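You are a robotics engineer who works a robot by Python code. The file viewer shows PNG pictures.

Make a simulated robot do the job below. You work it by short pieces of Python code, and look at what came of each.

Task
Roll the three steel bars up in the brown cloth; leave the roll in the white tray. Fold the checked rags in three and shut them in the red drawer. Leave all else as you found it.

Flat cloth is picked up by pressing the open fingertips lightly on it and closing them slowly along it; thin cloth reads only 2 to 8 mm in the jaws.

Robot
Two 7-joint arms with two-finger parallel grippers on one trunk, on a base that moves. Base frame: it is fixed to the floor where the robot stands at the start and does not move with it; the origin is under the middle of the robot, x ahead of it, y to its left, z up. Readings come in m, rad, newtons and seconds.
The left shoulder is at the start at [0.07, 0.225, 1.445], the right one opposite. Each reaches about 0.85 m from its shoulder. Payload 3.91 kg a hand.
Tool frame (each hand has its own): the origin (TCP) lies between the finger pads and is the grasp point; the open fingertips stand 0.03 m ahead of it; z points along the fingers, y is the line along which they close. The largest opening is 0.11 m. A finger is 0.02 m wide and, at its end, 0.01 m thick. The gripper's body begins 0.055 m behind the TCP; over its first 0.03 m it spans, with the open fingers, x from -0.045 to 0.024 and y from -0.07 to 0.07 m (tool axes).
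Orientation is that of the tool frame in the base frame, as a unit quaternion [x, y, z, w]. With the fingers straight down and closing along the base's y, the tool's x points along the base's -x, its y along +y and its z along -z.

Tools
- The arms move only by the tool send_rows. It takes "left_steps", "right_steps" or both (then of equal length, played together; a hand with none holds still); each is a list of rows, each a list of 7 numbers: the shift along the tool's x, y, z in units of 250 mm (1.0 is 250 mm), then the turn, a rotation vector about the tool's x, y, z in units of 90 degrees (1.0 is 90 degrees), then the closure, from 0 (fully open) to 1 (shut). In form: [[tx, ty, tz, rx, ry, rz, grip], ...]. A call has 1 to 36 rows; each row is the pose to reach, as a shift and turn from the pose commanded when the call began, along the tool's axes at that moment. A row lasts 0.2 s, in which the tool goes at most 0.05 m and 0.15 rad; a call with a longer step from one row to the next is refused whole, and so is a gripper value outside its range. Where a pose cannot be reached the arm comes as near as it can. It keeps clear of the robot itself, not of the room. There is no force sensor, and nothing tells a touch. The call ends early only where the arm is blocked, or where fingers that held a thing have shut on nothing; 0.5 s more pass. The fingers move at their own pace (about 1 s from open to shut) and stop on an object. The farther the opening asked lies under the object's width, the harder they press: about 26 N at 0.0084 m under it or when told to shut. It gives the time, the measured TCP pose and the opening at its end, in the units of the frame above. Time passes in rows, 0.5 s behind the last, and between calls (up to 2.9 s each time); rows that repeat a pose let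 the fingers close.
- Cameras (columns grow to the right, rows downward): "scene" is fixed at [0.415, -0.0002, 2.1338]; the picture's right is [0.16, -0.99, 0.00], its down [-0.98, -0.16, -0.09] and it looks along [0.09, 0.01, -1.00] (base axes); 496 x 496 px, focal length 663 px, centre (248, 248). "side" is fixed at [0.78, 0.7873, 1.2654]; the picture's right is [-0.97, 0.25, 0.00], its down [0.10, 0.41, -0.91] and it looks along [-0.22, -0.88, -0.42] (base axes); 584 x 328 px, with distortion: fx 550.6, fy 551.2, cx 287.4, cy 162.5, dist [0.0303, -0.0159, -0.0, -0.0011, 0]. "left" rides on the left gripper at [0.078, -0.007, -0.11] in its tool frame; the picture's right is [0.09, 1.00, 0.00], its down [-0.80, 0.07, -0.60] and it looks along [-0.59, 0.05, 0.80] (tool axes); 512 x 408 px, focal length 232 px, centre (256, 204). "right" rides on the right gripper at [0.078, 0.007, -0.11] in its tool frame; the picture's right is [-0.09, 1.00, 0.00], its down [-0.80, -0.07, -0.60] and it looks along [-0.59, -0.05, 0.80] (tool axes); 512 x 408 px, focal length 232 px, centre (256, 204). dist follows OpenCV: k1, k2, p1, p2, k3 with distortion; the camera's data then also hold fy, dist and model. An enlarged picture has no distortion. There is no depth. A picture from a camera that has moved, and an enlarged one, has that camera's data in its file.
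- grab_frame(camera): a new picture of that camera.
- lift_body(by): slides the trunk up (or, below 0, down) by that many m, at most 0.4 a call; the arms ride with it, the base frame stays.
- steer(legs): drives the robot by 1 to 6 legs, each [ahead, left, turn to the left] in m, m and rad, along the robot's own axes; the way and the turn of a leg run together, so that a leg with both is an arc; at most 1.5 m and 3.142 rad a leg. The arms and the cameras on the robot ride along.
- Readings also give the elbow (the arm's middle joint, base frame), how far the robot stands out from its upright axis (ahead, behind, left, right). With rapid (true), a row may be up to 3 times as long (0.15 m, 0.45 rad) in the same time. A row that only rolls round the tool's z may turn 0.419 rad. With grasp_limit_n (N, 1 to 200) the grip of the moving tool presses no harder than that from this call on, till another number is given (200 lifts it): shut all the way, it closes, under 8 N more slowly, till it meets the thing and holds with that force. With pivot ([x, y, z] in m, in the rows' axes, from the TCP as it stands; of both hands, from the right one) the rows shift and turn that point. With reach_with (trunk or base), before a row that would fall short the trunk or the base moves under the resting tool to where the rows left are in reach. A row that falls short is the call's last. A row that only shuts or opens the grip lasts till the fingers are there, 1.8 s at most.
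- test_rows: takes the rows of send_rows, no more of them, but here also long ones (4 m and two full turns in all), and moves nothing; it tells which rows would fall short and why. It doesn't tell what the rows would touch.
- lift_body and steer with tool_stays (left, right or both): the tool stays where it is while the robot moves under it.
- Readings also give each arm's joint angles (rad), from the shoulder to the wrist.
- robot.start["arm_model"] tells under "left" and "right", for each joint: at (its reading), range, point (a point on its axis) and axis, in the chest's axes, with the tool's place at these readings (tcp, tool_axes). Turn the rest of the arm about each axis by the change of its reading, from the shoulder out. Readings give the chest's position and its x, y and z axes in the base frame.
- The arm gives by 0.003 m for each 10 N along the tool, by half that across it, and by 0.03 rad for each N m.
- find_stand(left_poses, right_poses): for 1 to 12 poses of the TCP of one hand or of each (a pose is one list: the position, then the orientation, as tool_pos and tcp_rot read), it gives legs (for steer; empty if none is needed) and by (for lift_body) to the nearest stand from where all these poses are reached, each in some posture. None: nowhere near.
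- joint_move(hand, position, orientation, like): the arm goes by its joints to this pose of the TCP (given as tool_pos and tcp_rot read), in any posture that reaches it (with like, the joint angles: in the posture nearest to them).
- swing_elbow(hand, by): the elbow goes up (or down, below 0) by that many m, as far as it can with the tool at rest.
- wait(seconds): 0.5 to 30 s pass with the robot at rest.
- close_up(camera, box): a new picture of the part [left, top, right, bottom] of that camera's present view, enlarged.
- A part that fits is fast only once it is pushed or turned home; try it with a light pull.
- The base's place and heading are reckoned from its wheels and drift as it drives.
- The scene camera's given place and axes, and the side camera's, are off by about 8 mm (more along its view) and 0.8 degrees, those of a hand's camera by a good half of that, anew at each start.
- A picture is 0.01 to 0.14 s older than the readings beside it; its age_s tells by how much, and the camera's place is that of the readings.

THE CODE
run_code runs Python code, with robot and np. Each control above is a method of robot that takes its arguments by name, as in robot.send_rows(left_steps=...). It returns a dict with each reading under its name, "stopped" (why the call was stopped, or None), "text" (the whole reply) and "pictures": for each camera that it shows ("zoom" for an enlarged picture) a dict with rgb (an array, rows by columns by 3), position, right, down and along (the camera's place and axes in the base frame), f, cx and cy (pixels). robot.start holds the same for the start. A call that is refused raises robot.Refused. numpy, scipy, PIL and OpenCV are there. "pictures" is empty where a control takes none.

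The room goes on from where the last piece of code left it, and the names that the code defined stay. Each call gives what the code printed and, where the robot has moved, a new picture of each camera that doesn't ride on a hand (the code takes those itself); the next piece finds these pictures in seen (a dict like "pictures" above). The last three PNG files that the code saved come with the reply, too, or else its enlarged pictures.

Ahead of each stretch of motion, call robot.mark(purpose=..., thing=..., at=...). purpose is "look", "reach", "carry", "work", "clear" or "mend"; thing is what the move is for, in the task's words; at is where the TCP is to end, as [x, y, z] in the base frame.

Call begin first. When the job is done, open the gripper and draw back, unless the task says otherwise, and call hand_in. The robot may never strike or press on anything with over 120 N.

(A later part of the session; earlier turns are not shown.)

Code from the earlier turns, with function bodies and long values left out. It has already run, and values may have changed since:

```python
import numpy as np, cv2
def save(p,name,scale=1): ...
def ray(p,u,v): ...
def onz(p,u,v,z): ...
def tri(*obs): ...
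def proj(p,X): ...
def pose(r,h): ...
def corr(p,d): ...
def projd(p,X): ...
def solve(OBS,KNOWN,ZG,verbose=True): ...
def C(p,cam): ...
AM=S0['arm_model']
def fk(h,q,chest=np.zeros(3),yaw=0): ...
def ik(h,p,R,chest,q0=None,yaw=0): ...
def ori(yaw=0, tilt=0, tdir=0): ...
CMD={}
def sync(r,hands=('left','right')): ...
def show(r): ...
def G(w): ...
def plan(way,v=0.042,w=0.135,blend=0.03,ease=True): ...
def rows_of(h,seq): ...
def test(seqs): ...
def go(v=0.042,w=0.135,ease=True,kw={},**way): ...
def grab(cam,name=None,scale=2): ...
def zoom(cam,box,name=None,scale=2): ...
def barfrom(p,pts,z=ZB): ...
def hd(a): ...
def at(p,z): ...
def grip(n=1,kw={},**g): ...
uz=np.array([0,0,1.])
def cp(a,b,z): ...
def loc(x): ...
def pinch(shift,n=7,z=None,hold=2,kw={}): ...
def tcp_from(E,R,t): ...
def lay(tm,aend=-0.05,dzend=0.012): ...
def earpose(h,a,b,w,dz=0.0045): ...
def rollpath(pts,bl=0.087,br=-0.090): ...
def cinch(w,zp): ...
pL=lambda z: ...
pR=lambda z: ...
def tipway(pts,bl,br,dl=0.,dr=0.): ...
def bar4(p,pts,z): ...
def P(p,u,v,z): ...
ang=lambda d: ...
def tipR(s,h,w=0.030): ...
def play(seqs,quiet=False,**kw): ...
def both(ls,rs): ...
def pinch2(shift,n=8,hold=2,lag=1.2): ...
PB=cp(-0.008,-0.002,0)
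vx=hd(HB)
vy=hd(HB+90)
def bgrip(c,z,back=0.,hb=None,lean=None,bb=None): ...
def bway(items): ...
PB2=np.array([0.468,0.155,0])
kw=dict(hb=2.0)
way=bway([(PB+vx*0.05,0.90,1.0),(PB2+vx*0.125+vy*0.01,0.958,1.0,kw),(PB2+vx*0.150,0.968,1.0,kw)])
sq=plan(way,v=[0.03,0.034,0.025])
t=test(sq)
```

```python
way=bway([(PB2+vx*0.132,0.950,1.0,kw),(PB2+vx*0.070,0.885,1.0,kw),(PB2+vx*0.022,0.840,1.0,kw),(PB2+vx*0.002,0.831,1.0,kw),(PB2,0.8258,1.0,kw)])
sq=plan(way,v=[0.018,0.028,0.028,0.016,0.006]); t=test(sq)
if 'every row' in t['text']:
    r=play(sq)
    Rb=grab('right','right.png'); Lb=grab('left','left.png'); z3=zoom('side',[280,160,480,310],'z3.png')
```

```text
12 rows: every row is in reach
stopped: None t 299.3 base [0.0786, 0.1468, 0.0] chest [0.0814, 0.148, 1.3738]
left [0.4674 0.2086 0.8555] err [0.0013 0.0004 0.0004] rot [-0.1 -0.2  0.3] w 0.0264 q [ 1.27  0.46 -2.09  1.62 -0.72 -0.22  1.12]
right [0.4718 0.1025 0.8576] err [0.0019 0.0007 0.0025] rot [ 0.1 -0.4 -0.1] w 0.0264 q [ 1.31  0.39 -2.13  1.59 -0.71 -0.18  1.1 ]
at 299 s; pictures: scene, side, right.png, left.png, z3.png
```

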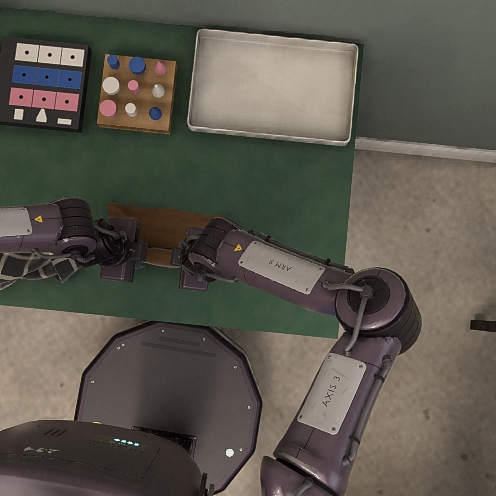

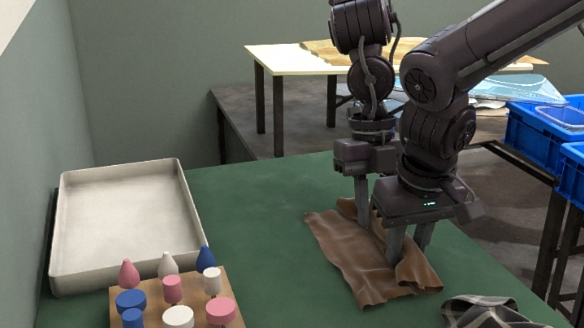

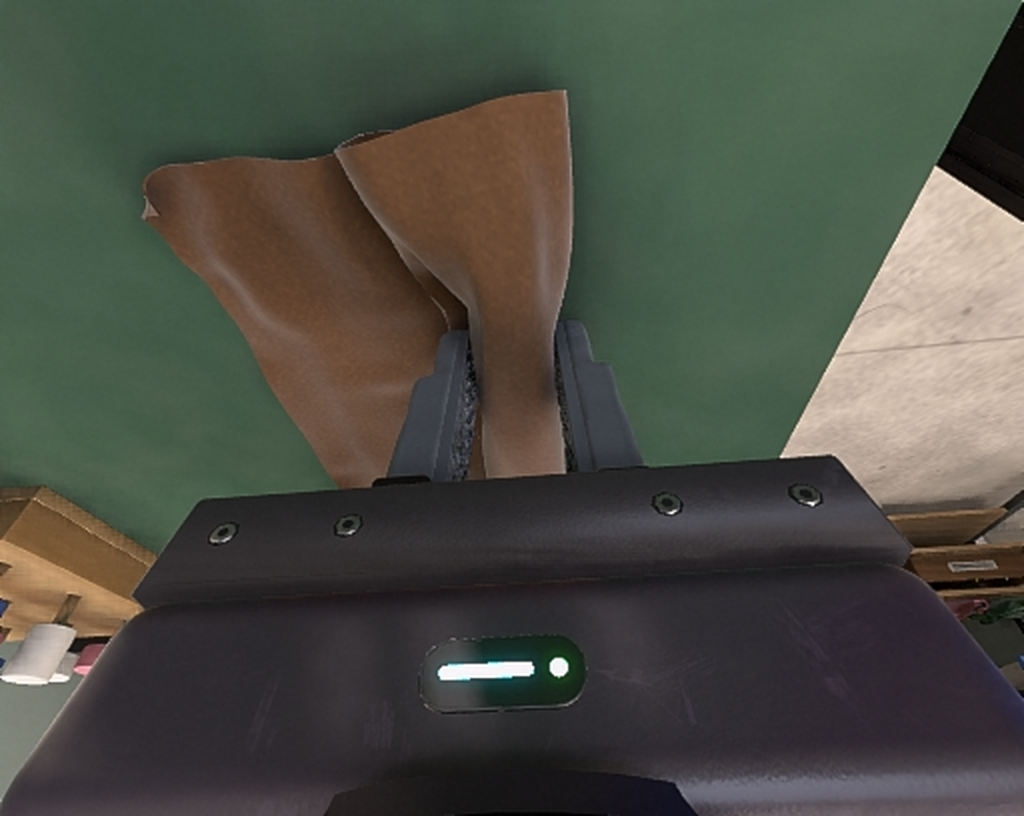

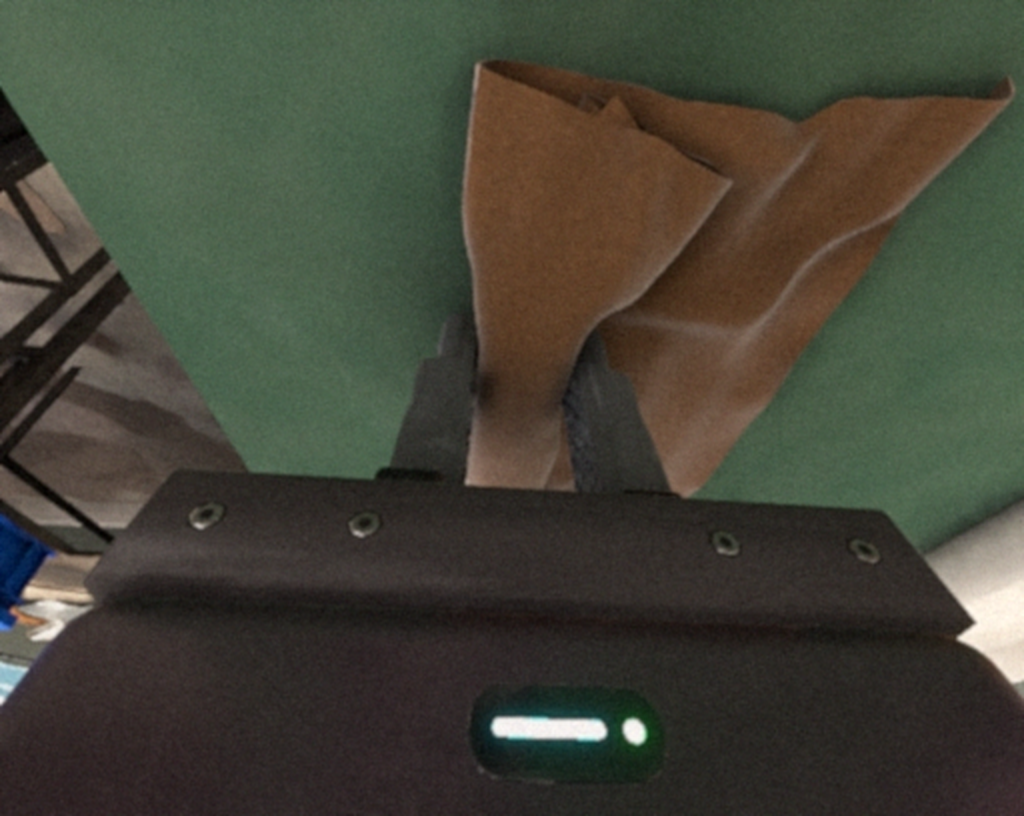

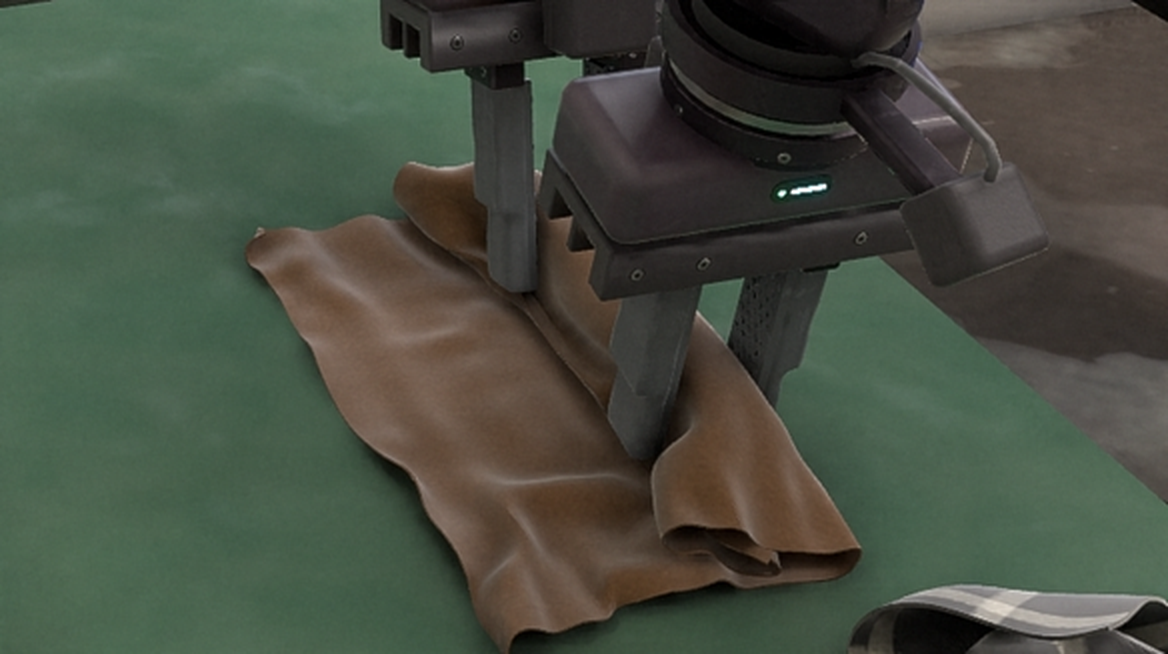

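```python
HC=2.0; ux=hd(HC); uy=hd(HC+90); RL=ori(-90+HC); RC=ori(90+HC)
PK=at((pose(r,'left')[0]+pose(r,'right')[0])/2,0); print(PK)
eR=[loc(P(Rb,u,v,0.823)).round(4) for u,v in [(150,222),(210,285),(250,345),(280,400),(335,485)]]; eL=[loc(P(Lb,u,v,0.823)).round(4) for u,v in [(1005,100),(905,210),(850,290),(765,405),(690,495)]]
print(eR,eL)
robot.mark(purpose='clear',thing='roll of bars in the brown cloth',at=bgrip(PB2,0.865)['right'][0].tolist())
r=play({h:[(CMD[h][0],CMD[h][1],G(0.040))] for h in ('left','right')},quiet=True)
way=bway([(PB2,0.866,G(0.040),kw)])
aLe=np.interp(0.07,[e[1] for e in eL[::-1]],[e[0] for e in eL[::-1]]); aRe=np.interp(-0.075,[e[1] for e in eR],[e[0] for e in eR])
way['left']+=[(cp(aLe-0.022,0.074,0.893),RL,G(0.03)),(cp(aLe-0.018,0.075,0.876),RL,G(0.029))]; way['right']+=[(cp(aRe-0.022,-0.074,0.893),RC,G(0.03)),(cp(aRe-0.018,-0.075,0.876),RC,G(0.029))]
robot.mark(purpose='reach',thing='brown cloth',at=way['right'][-1][0].tolist())
r=go(v=[0.02,0.028,0.018],**way)
Rb=grab('right','right.png'); Lb=grab('left','left.png'); zc=zoom('scene',[90,180,240,300],'zc.png')
```

```text
[0.4696 0.1555 0.    ]
[array([ 0.0974, -0.1   ,  0.823 ]), array([ 0.0926, -0.0789,  0.823 ]), array([ 0.0927, -0.0543,  0.823 ]), array([ 0.0955, -0.0257,  0.823 ]), array([0.0974, 0.0373, 0.823 ])] [array([0.0969, 0.1241, 0.823 ]), array([0.0931, 0.0993, 0.823 ]), array([0.0944, 0.0752, 0.823 ]), array([0.0949, 0.024 , 0.823 ]), array([ 0.0916, -0.0424,  0.823 ])]
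stopped: None t 302.5 base [0.0785, 0.1468, 0.0] chest [0.0821, 0.1478, 1.3739]
left [0.5451 0.2338 0.8764] err [0.0017 0.0006 0.0004] rot [-0.2 -0.5  0.3] w 0.0304 q [ 1.36  0.3  -2.08  1.36 -0.97 -0.1   1.13]
right [0.5477 0.0828 0.8762] err [ 0.0009 -0.0004  0.0002] rot [ 0.2 -0.1 -0.1] w 0.0292 q [ 1.39  0.22 -2.13  1.32 -0.95 -0.04  1.11]
at 302 s; pictures: scene, side, right.png, left.png, zc.png
```

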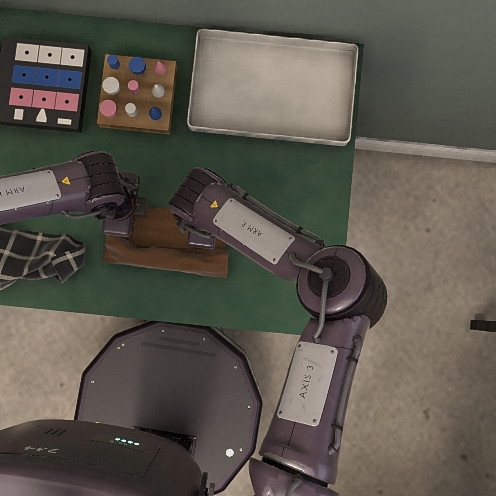

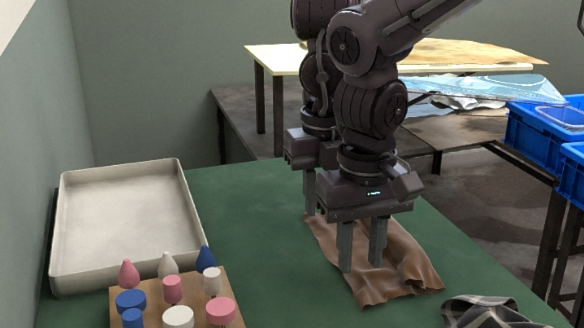

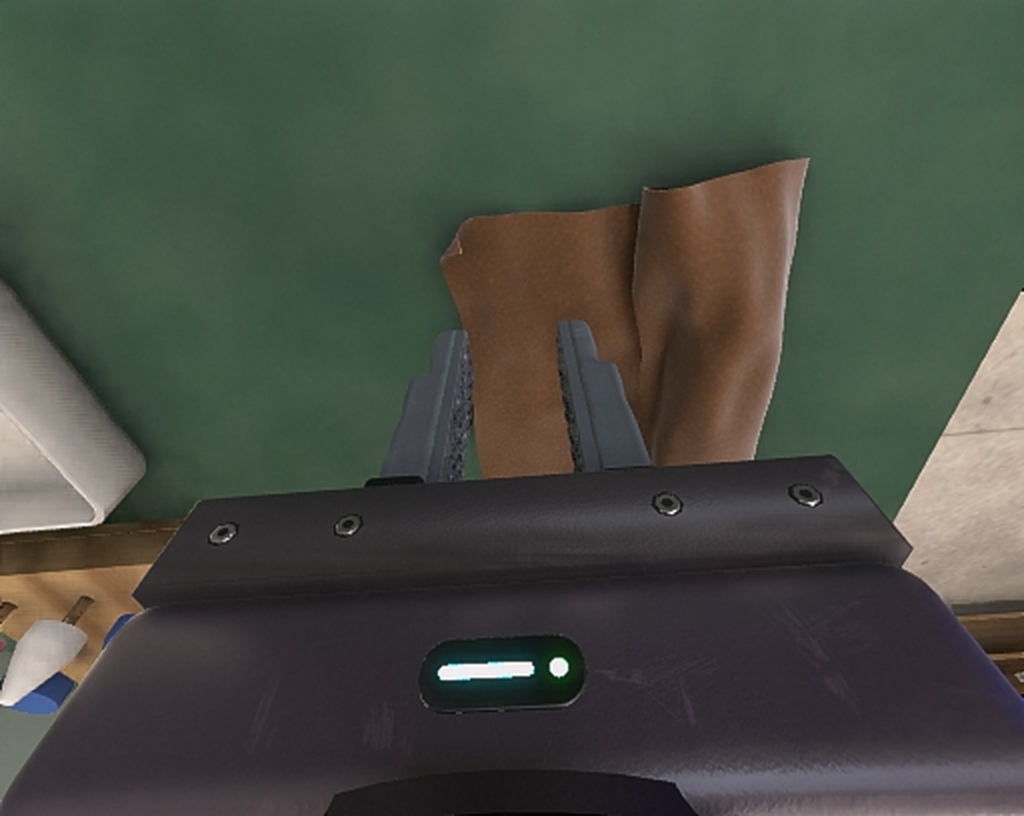

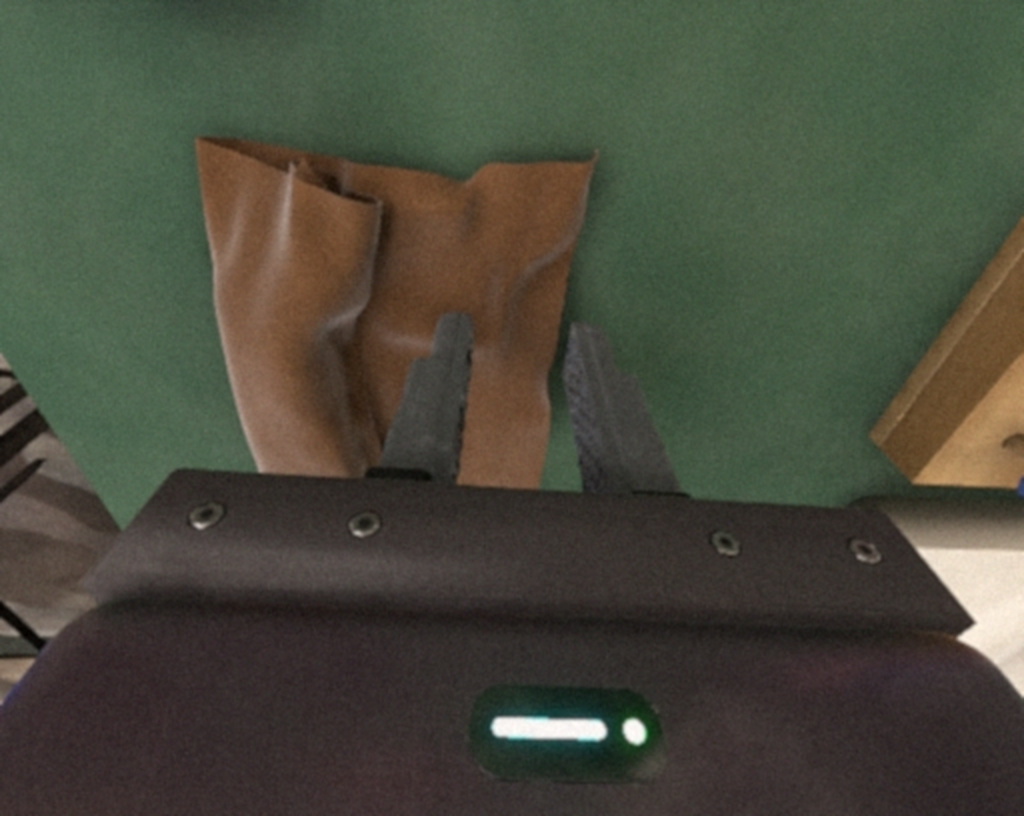

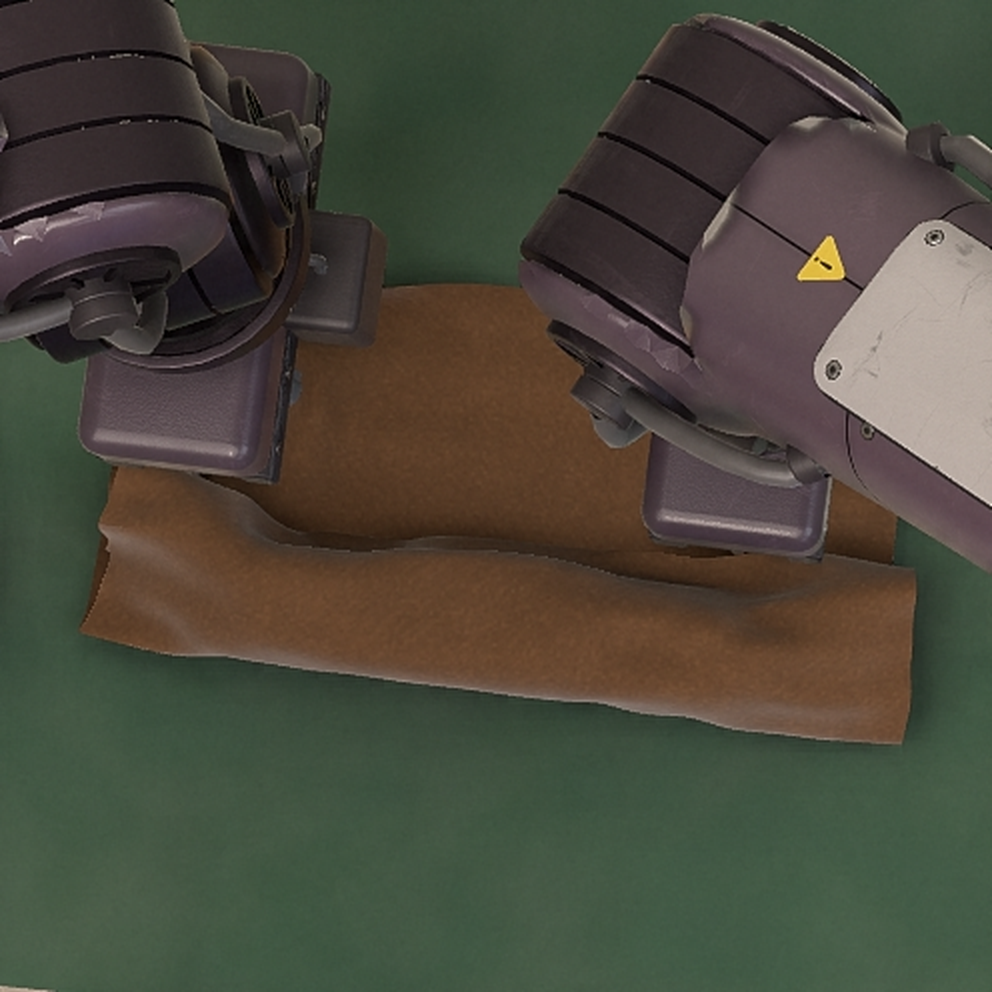

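```python
eR=[loc(P(Rb,u,v,0.823)).round(4) for u,v in [(442,264),(455,298),(467,328)]]; eL=[loc(P(Lb,u,v,0.823)).round(4) for u,v in [(585,210),(572,262),(562,315)]]
print(eR,eL)
for u,v in [(300,548),(500,545),(700,590),(200,655),(500,695),(800,735)]: print(loc(P(zc,u,v,0.836)).round(4))
aLe=np.interp(0.090,[e[1] for e in eL[::-1]],[e[0] for e in eL[::-1]]); aRe=np.interp(-0.088,[e[1] for e in eR],[e[0] for e in eR])
aL=aLe-0.003-0.0135-0.0013; aR=aRe-0.003-0.0135-0.001
robot.mark(purpose='reach',thing='brown cloth',at=cp(aR,-0.088,0.8485).tolist())
g=G(0.027)
r=play(both([(cp(aL,b,z),RL,g) for b,z in ((0.084,0.872),(0.089,0.863),(0.089,0.854),(0.089,0.8485))],[(cp(aR,b,z),RC,g) for b,z in ((-0.083,0.872),(-0.088,0.863),(-0.088,0.854),(-0.088,0.8483))]))
r=pinch2({'left':-ux*0.014,'right':-ux*0.014},n=7,hold=2)
z1=zoom('right',[180,85,380,235],'z1.png'); z3=zoom('left',[130,80,330,230],'z3.png')
```

```text
[array([ 0.0985, -0.0998,  0.823 ]), array([ 0.096 , -0.0866,  0.823 ]), array([ 0.0934, -0.0739,  0.823 ])] [array([0.0956, 0.1127, 0.823 ]), array([0.0944, 0.0957, 0.823 ]), array([0.0941, 0.076 , 0.823 ])]
[0.0106 0.0583 0.836 ]
[0.019  0.0003 0.836 ]
[ 0.0134 -0.0596  0.836 ]
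[-0.0242  0.0828  0.836 ]
[-0.0246 -0.0057  0.836 ]
[-0.025  -0.0943  0.836 ]
stopped: None t 304.2 base [0.0785, 0.1468, 0.0] chest [0.0797, 0.1477, 1.374]
left [0.5449 0.2469 0.8511] err [ 0.0019 -0.0003  0.0026] rot [ 0.  -0.2  0.4] w 0.0267 q [ 1.31  0.3  -2.1   1.29 -0.92 -0.09  1.08]
right [0.5518 0.0706 0.8509] err [0.0004 0.0002 0.0026] rot [ 0.2 -0.1 -0.1] w 0.0262 q [ 1.33  0.21 -2.15  1.23 -0.9  -0.03  1.05]
stopped: None t 306.7 base [0.0786, 0.1468, 0.0] chest [0.0822, 0.1477, 1.3739]
left [0.5343 0.2465 0.8512] err [ 0.0053 -0.0002  0.0027] rot [ 0.1 -0.9  0.4] w 0.002 q [ 1.33  0.31 -2.12  1.36 -0.9  -0.12  1.12]
right [0.5413 0.07   0.8509] err [0.0039 0.0001 0.0026] rot [ 0.  -0.6 -0.1] w 0.0022 q [ 1.34  0.23 -2.15  1.3  -0.9  -0.08  1.08]
at 307 s; pictures: scene, side, z1.png, z3.png
```

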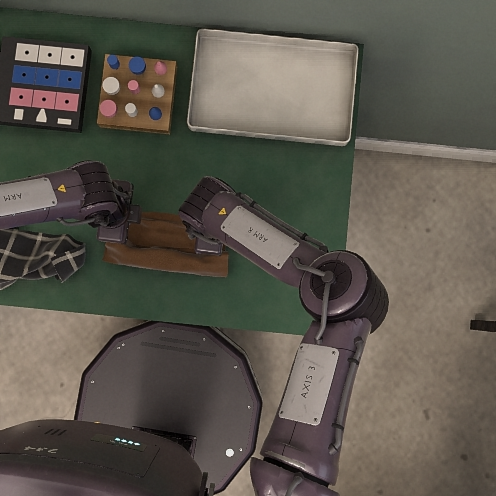

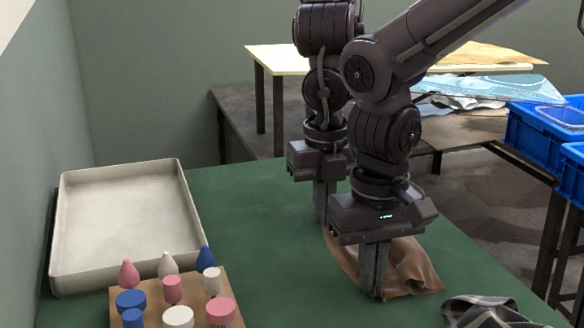

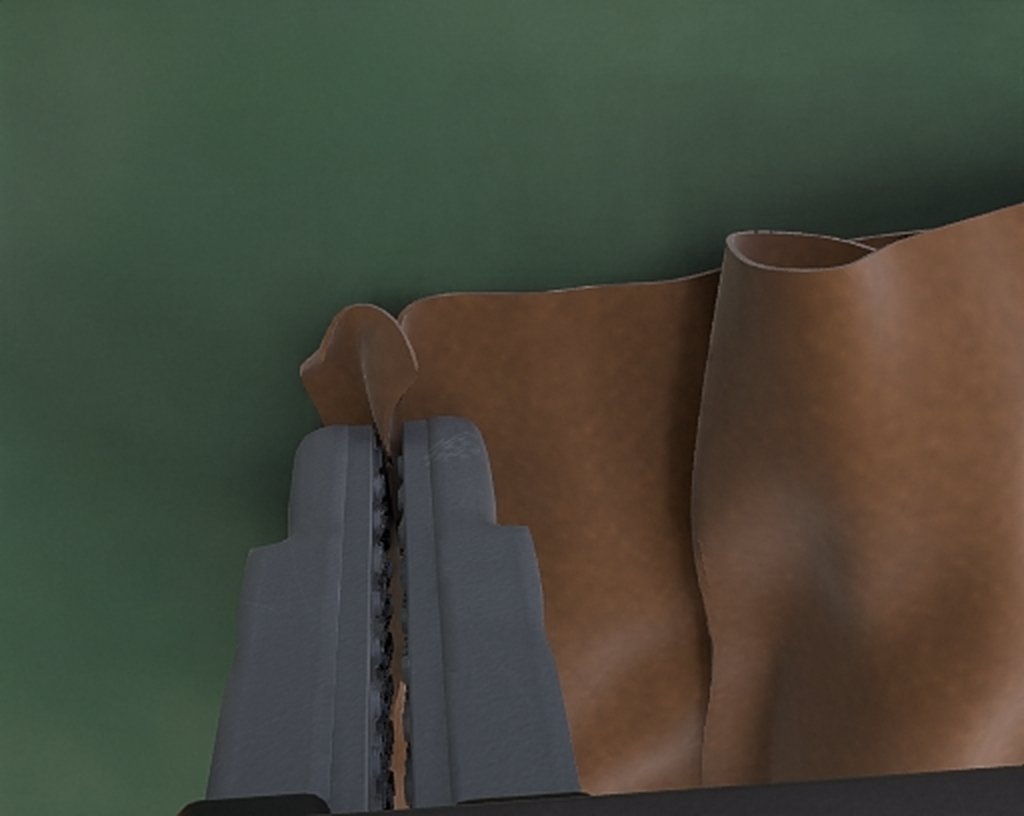

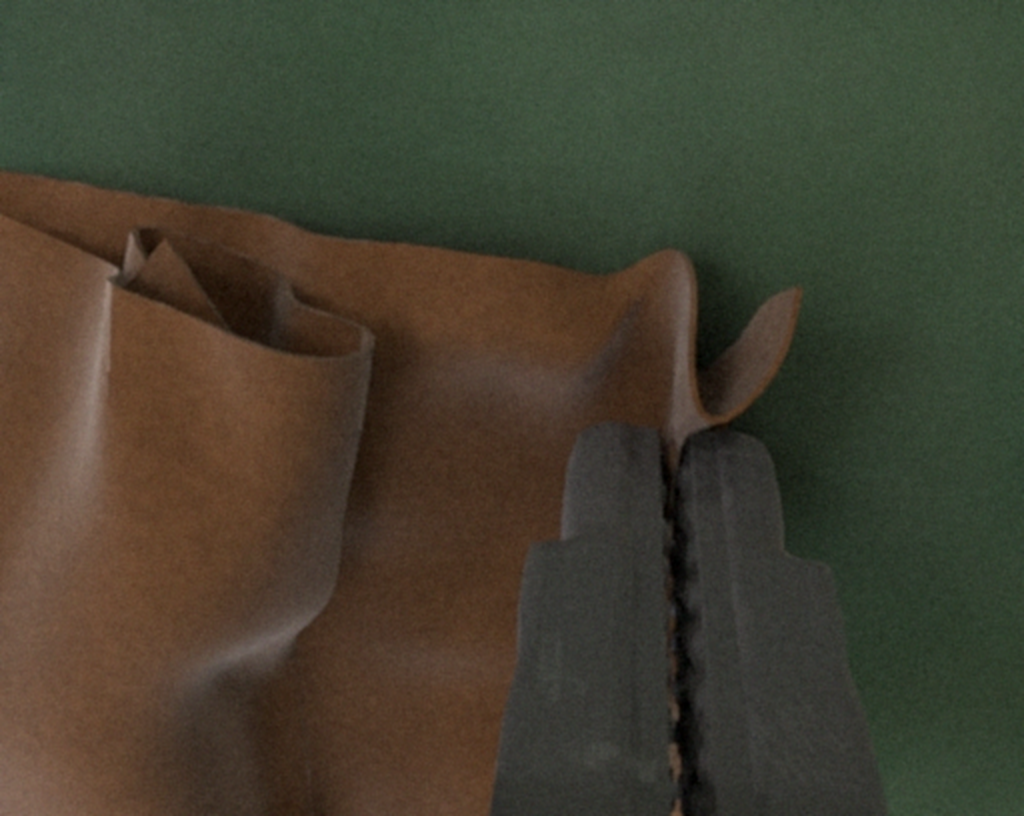

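```python
pts=[(0.063,0.012,0,0),(0.050,0.036,-10,0),(0.028,0.050,-22,0),(0.005,0.051,-34,0.001),(-0.011,0.044,-44,0.002),(-0.022,0.032,-50,0.005),(-0.029,0.021,-52,0.009)]
way=rollpath(pts,bl=0.089,br=-0.088)
sq=plan(way,v=0.018,w=0.11); t=test(sq)
if 'every row' in t['text']:
    robot.mark(purpose='work',thing='brown cloth',at=sq['right'][-1][0].tolist())
    r=play(sq)
    zc=zoom('scene',[90,200,240,320],'zc.png'); z1=zoom('right',[150,70,350,230],'z1.png'); z2=zoom('side',[330,190,490,310],'z2.png')
```

```text
12 rows: every row is in reach
stopped: None t 309.7 base [0.0785, 0.1468, 0.0] chest [0.0801, 0.1478, 1.3742]
left [0.4161 0.2334 0.8603] err [ 0.0019 -0.0003 -0.0002] rot [-0.  -0.5  0.5] w 0.0022 q [ 1.14  0.18 -2.48  1.79 -0.58 -1.53  1.49]
right [0.4206 0.0749 0.8604] err [ 0.0009  0.0001 -0.0001] rot [ 0.2 -0.2 -0.1] w 0.0022 q [ 1.2   0.12 -2.57  1.8  -0.4  -1.48  1.37]
at 310 s; pictures: scene, side, zc.png, z1.png, z2.png
```

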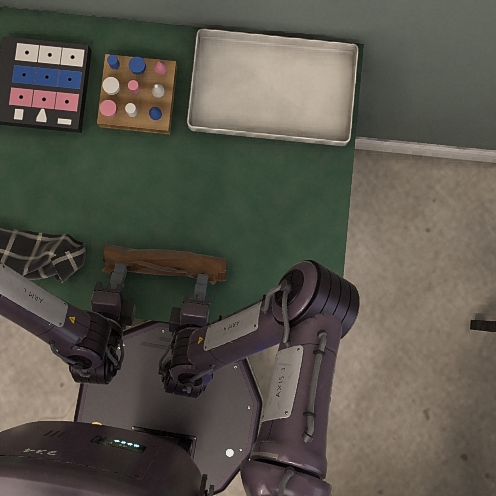

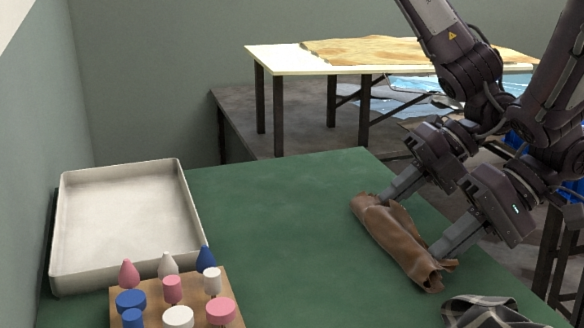

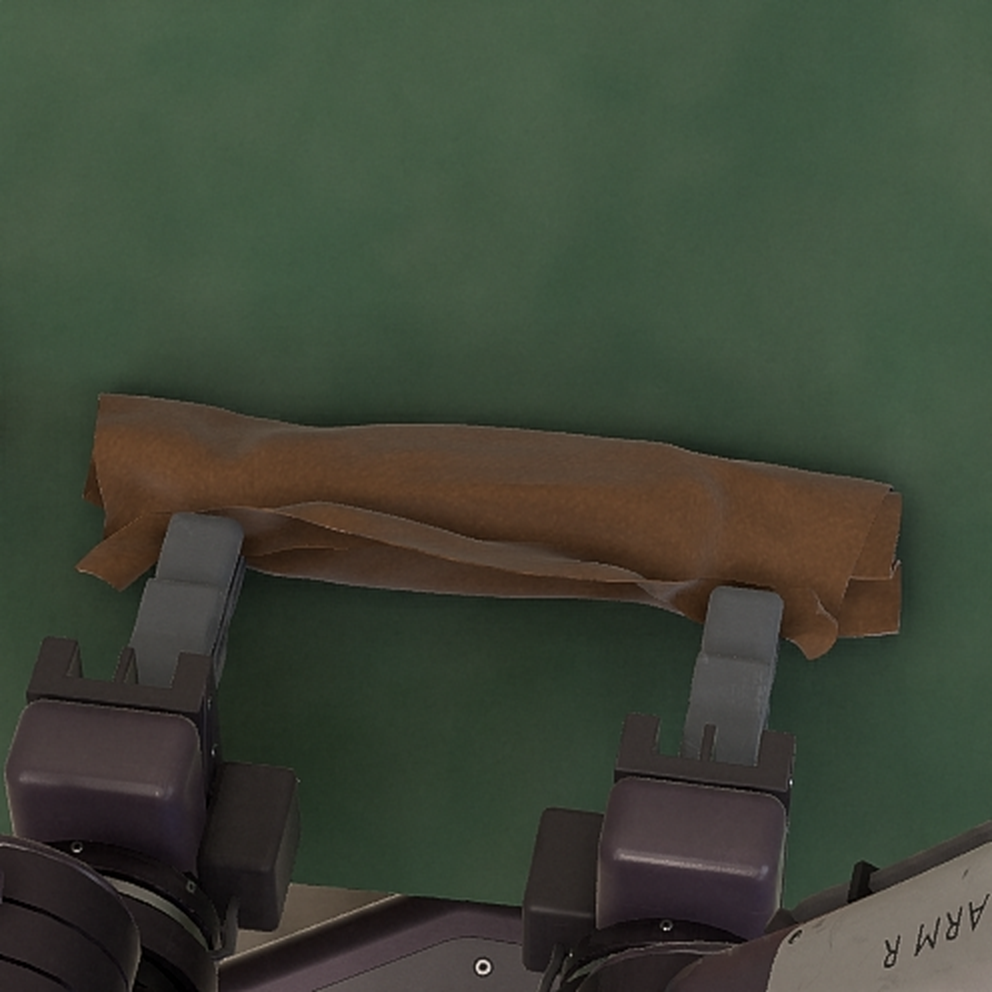

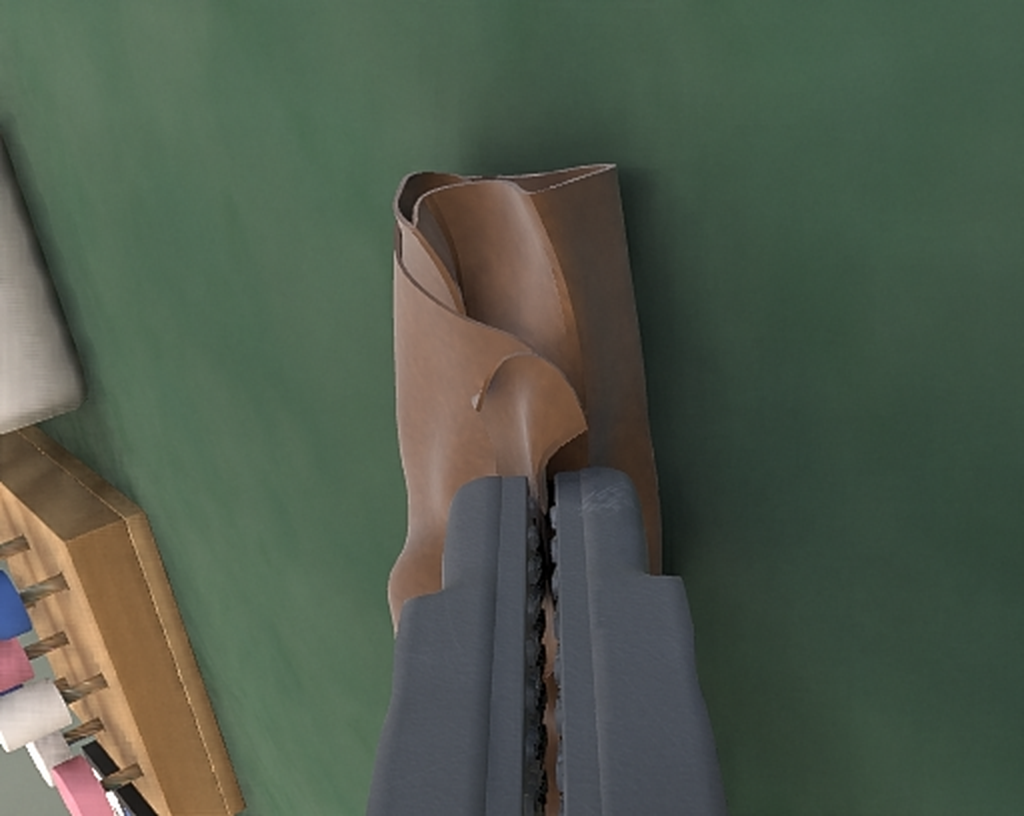

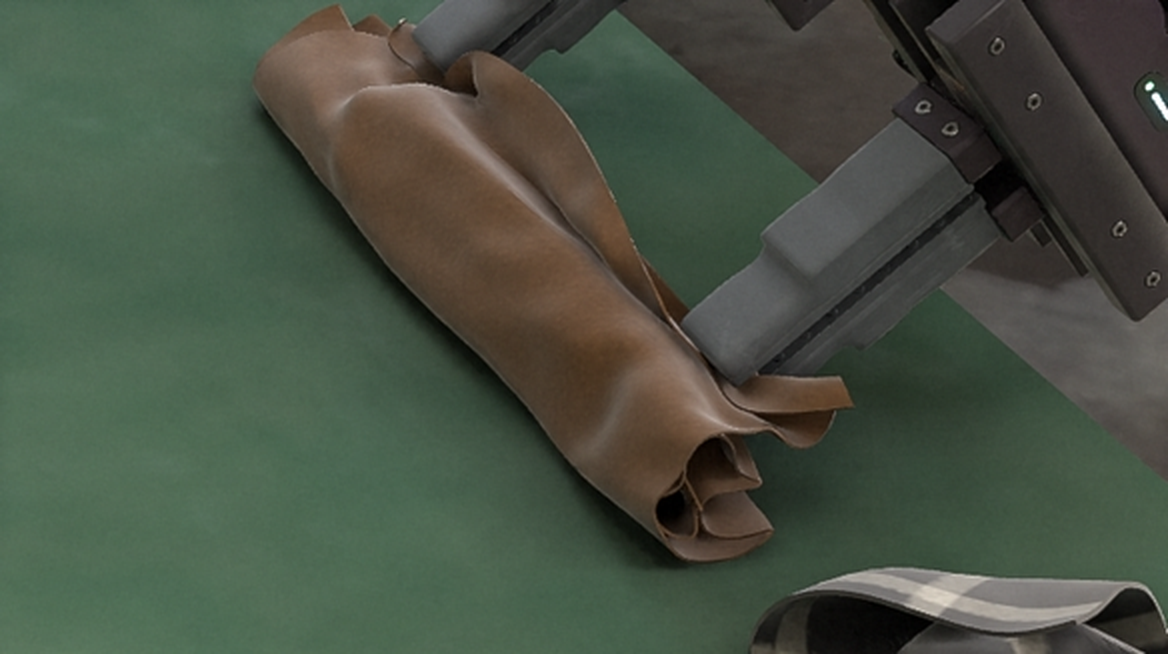

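```python
pl0,Rl0=CMD['left']; pr0,Rr0=CMD['right']; zl=Rl0.apply([0,0,1])
robot.mark(purpose='clear',thing='brown cloth',at=(pr0-ux*0.025+uz*0.01).tolist())
g=G(0.013); dn=-uz*0.002-ux*0.002
r=play(both([(pl0,Rl0,g),(pl0+dn,Rl0,g),(pl0+dn-ux*0.012+uz*0.001,Rl0,g),(pl0+dn-ux*0.028+uz*0.008,Rl0,g)],[(pr0,Rr0,g),(pr0+dn,Rr0,g),(pr0+dn-ux*0.012+uz*0.001,Rr0,g),(pr0+dn-ux*0.028+uz*0.008,Rr0,g)]))
zc=zoom('scene',[90,200,240,320],'zc.png'); z1=zoom('right',[150,70,350,230],'z1.png'); z2=zoom('side',[330,190,490,310],'z2.png')
```

```text
stopped: None t 312.2 base [0.0785, 0.1468, 0.0] chest [0.0798, 0.1477, 1.3741]
left [0.3852 0.2327 0.8653] err [ 0.001   0.0001 -0.0012] rot [-0.  -0.5  0.5] w 0.0133 q [ 1.08  0.2  -2.46  1.84 -0.58 -1.62  1.47]
right [0.3904 0.0739 0.8662] err [ 0.0006  0.0002 -0.0003] rot [ 0.2 -0.1 -0.1] w 0.0133 q [ 1.16  0.13 -2.56  1.86 -0.4  -1.56  1.36]
at 312 s; pictures: scene, side, zc.png, z1.png, z2.png
```

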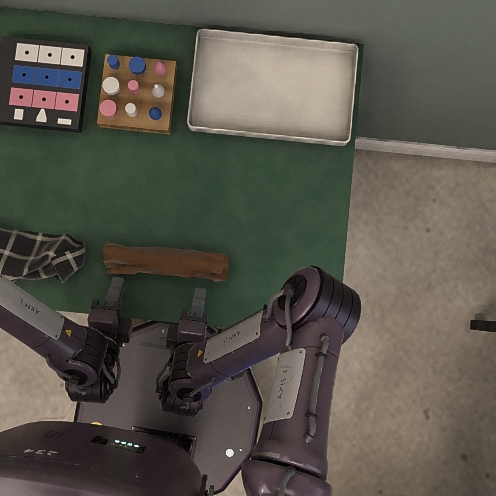

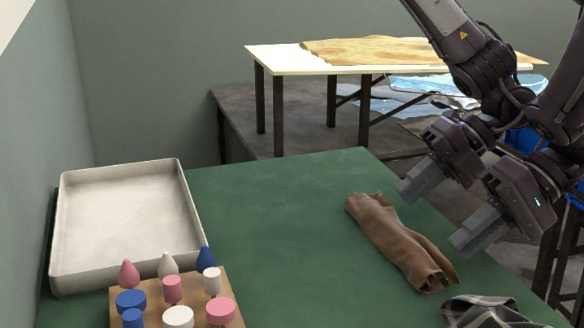

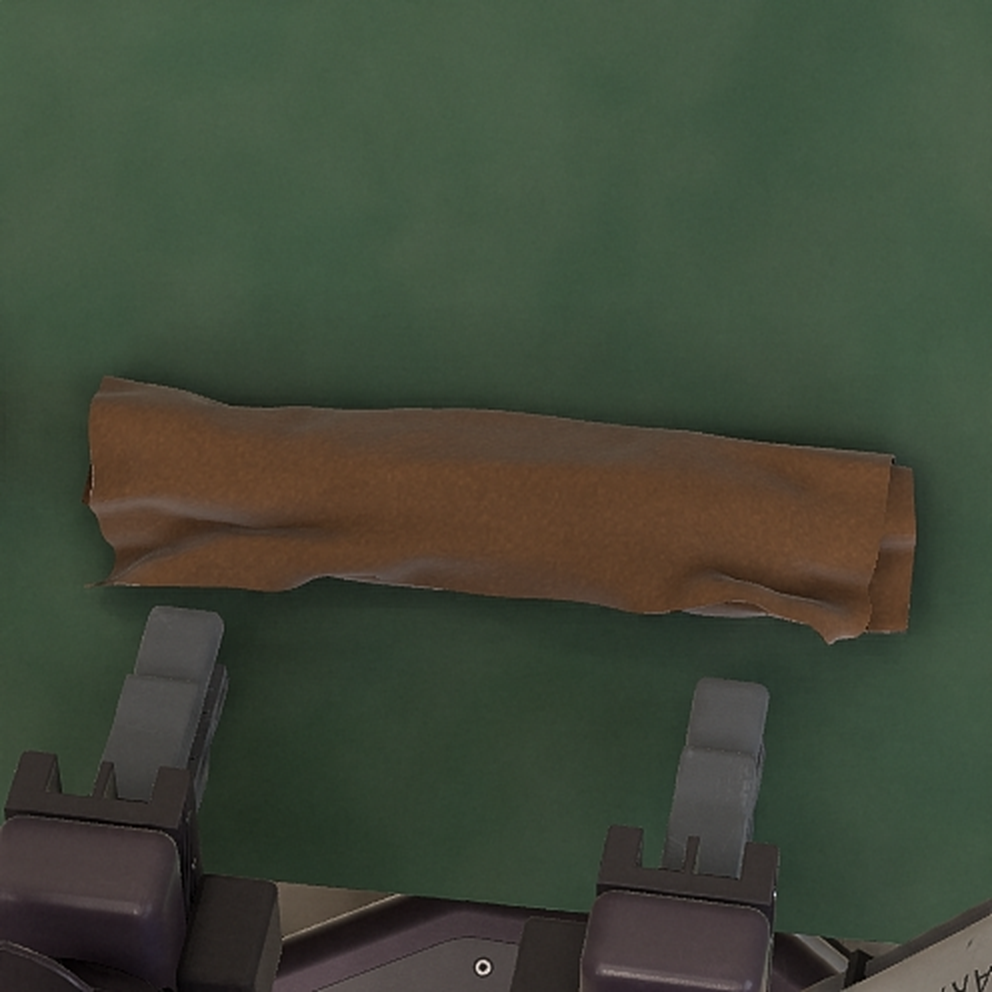

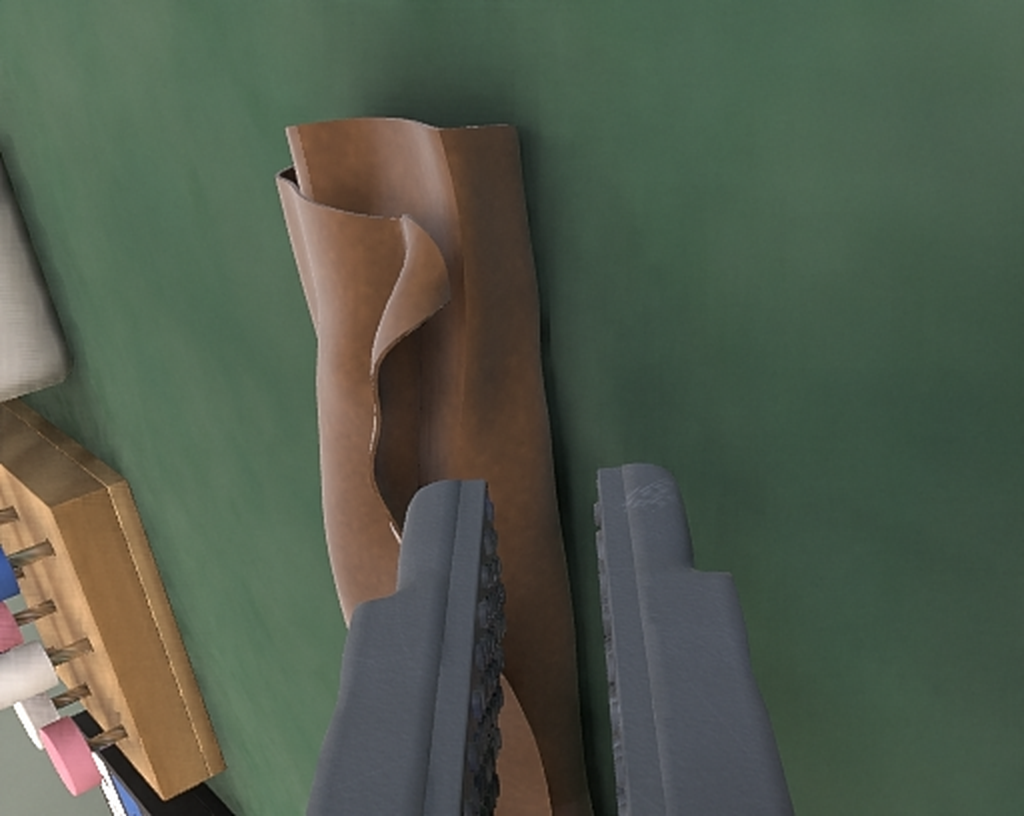

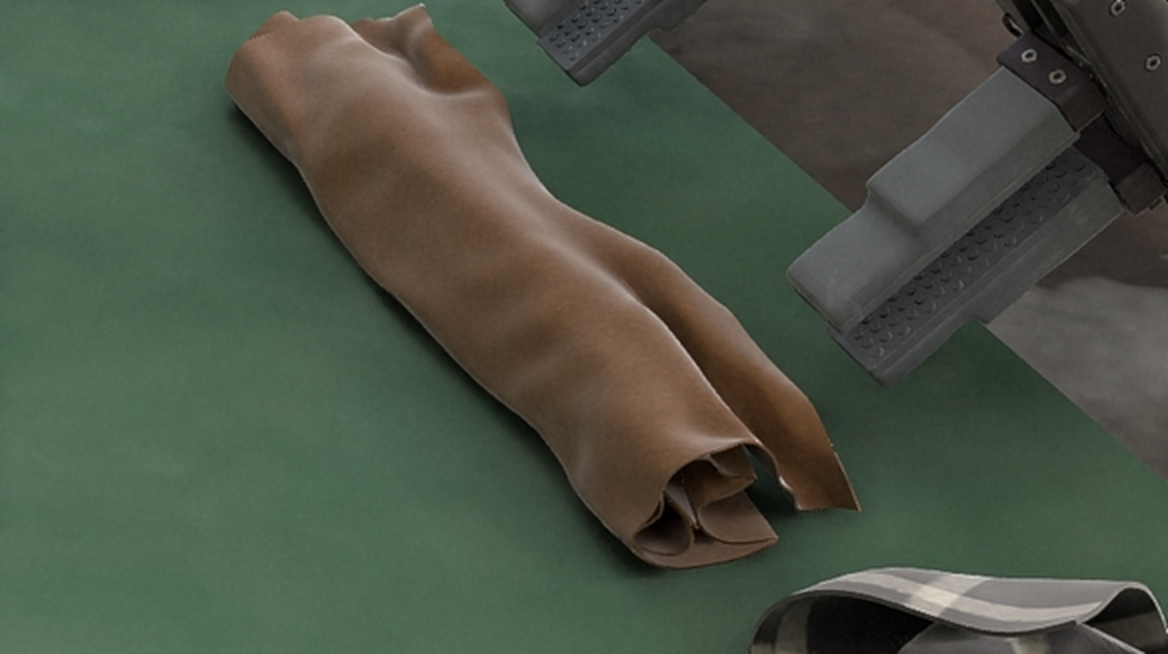

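```python
for u,v in [(230,405),(330,408),(450,408),(600,423),(700,435)]: print('far',loc(P(zc,u,v,0.833)).round(4))
for u,v in [(270,590),(400,586),(500,598),(650,612)]: print('near',loc(P(zc,u,v,0.840)).round(4))
for u,v in [(90,450),(915,540),(880,540)]: print('end',loc(P(zc,u,v,0.835)).round(4))
TC=np.array([0.815,0.001,0])
for back in (0,12,25):
    o=bgrip(TC,0.829,back=back,hb=3.5)
    f=robot.find_stand(left_poses=[o['left'][0].tolist()+o['left'][1].as_quat().tolist()],right_poses=[o['right'][0].tolist()+o['right'][1].as_quat().tolist()])
    print(back,f['text'][:300])
```

```text
far [0.0112 0.0796 0.833 ]
far [0.0141 0.0504 0.833 ]
far [0.0186 0.0154 0.833 ]
far [ 0.0199 -0.0289  0.833 ]
far [ 0.0202 -0.0585  0.833 ]
near [-0.0412  0.0591  0.84  ]
near [-0.0352  0.0217  0.84  ]
near [-0.035  -0.0076  0.84  ]
near [-0.0334 -0.0515  0.84  ]
end [-0.0073  0.1179  0.835 ]
end [-0.0025 -0.1252  0.835 ]
end [-0.0038 -0.115   0.835 ]
0 legs: [[0.225, -0.15, 0.0]]
by: -0.1
12 legs: [[0.15, -0.075, 0.0]]
by: -0.2
25 legs: [[0.15, -0.075, 0.0]]
by: -0.1
at 312 s; pictures: scene, side
```

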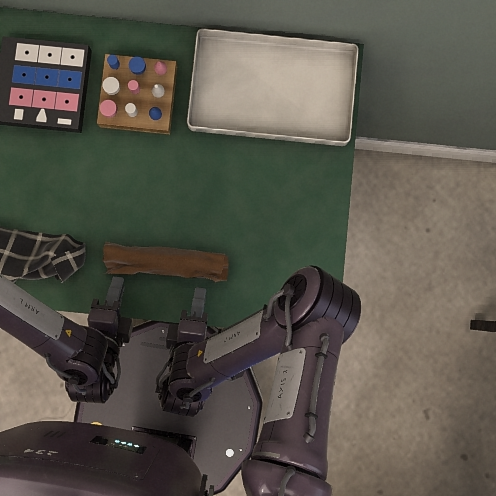

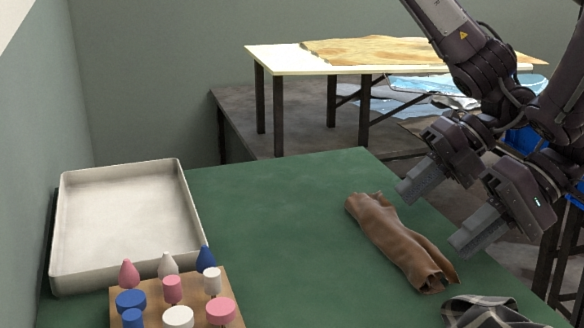

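```python
ql=np.array([1.27,0.46,-2.09,1.62,-0.72,-0.22,1.12]); qr=np.array([1.31,0.39,-2.13,1.59,-0.71,-0.18,1.1])
for bx in (0.20,0.22):
  for cz in (1.375,1.32,1.28):
    for x in (0.79,0.81):
        row=[]
        for back in (0,10,20,30):
            o=bgrip([x,0.0,0],0.829,back=back,hb=3.5); ch=np.array([bx+0.002,0.0,cz])
            a=ik('left',*o['left'],ch,ql); b=ik('right',*o['right'],ch,qr)
            row.append('%d: %.3f/%.2f q4 %.2f'%(back,max(a[1],b[1]),max(a[2],b[2]),min(a[0][3],b[0][3])))
        print(bx,cz,x,row)
print(AM['left']['range'])
```

```text
0.2 1.375 0.79 ['0: 0.000/0.00 q4 0.53', '10: 0.000/0.00 q4 0.84', '20: 0.000/0.00 q4 1.06', '30: 0.000/0.00 q4 1.19']
0.2 1.375 0.81 ['0: 0.001/0.03 q4 0.21', '10: 0.000/0.00 q4 0.69', '20: 0.000/0.00 q4 0.94', '30: 0.000/0.00 q4 1.09']
0.2 1.32 0.79 ['0: 0.000/0.00 q4 0.76', '10: 0.000/0.00 q4 1.04', '20: 0.000/0.00 q4 1.23', '30: 0.000/0.00 q4 1.36']
0.2 1.32 0.81 ['0: 0.000/0.00 q4 0.62', '10: 0.000/0.00 q4 0.91', '20: 0.000/0.00 q4 1.13', '30: 0.000/0.00 q4 1.28']
0.2 1.28 0.79 ['0: 0.000/0.00 q4 0.89', '10: 0.000/0.00 q4 1.14', '20: 0.000/0.00 q4 1.33', '30: 0.000/0.00 q4 1.47']
0.2 1.28 0.81 ['0: 0.000/0.00 q4 0.75', '10: 0.000/0.00 q4 1.03', '20: 0.000/0.00 q4 1.24', '30: 0.000/0.00 q4 1.38']
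0.22 1.375 0.79 ['0: 0.000/0.00 q4 0.69', '10: 0.000/0.00 q4 0.97', '20: 0.000/0.00 q4 1.16', '30: 0.000/0.00 q4 1.27']
0.22 1.375 0.81 ['0: 0.000/0.00 q4 0.53', '10: 0.000/0.00 q4 0.84', '20: 0.000/0.00 q4 1.06', '30: 0.000/0.00 q4 1.19']
0.22 1.32 0.79 ['0: 0.000/0.00 q4 0.90', '10: 0.000/0.00 q4 1.15', '20: 0.000/0.00 q4 1.33', '30: 0.000/0.00 q4 1.45']
0.22 1.32 0.81 ['0: 0.000/0.00 q4 0.76', '10: 0.000/0.00 q4 1.04', '20: 0.000/0.00 q4 1.23', '30: 0.000/0.00 q4 1.36']
0.22 1.28 0.79 ['0: 0.000/0.00 q4 1.02', '10: 0.000/0.00 q4 1.25', '20: 0.000/0.00 q4 1.42', '30: 0.000/0.00 q4 1.55']
0.22 1.28 0.81 ['0: 0.000/0.00 q4 0.89', '10: 0.000/0.00 q4 1.14', '20: 0.000/0.00 q4 1.33', '30: 0.000/0.00 q4 1.47']
[[-1.15192, 2.96706], [-0.40143, 2.56563], [-2.56563, 2.56563], [0.03491, 2.51327], [-1.46608, 1.46608], [-2.00713, 2.00713], [-3.00197, 3.00197]]
at 312 s; pictures: none, as the robot has not moved
```

```python
HB=2.5; vx=hd(HB); vy=hd(HB+90); PB=cp(-0.001,0.0,0)
way=bway([(PB-vx*0.045,0.876,G(0.040),dict(back=30,bb=0.066,lean=5)),(PB-vx*0.010,0.878,G(0.064),dict(back=5,bb=0.050,lean=11)),(PB-vx*0.005,0.864,G(0.067)),(PB-vx*0.005,0.842,G(0.067)),(PB-vx*0.005,0.8250,G(0.067))])
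sq=plan(way,v=[0.03,0.03,0.016,0.014,0.01],w=0.13); t=test(sq)
if 'every row' in t['text']:
    robot.mark(purpose='reach',thing='roll of bars in the brown cloth',at=bgrip(PB,0.8245)['right'][0].tolist())
    r=play(sq)
    Rb=grab('right','right.png'); Lb=grab('left','left.png'); z3=zoom('side',[310,170,510,320],'z3.png')
```

```text
13 rows: every row is in reach
stopped: None t 315.1 base [0.0785, 0.1468, 0.0] chest [0.0813, 0.1479, 1.3747]
left [0.4621 0.2094 0.8539] err [ 0.0008  0.0009 -0.0004] rot [ 0.2 -0.4  0.1] w 0.0678 q [ 1.3   0.45 -2.14  1.64 -0.69 -0.22  1.16]
right [0.4666 0.1021 0.8543] err [ 0.0007 -0.     -0.    ] rot [ 0.3 -0.2 -0.1] w 0.0672 q [ 1.3   0.39 -2.14  1.59 -0.7  -0.18  1.1 ]
at 315 s; pictures: scene, side, right.png, left.png, z3.png
```

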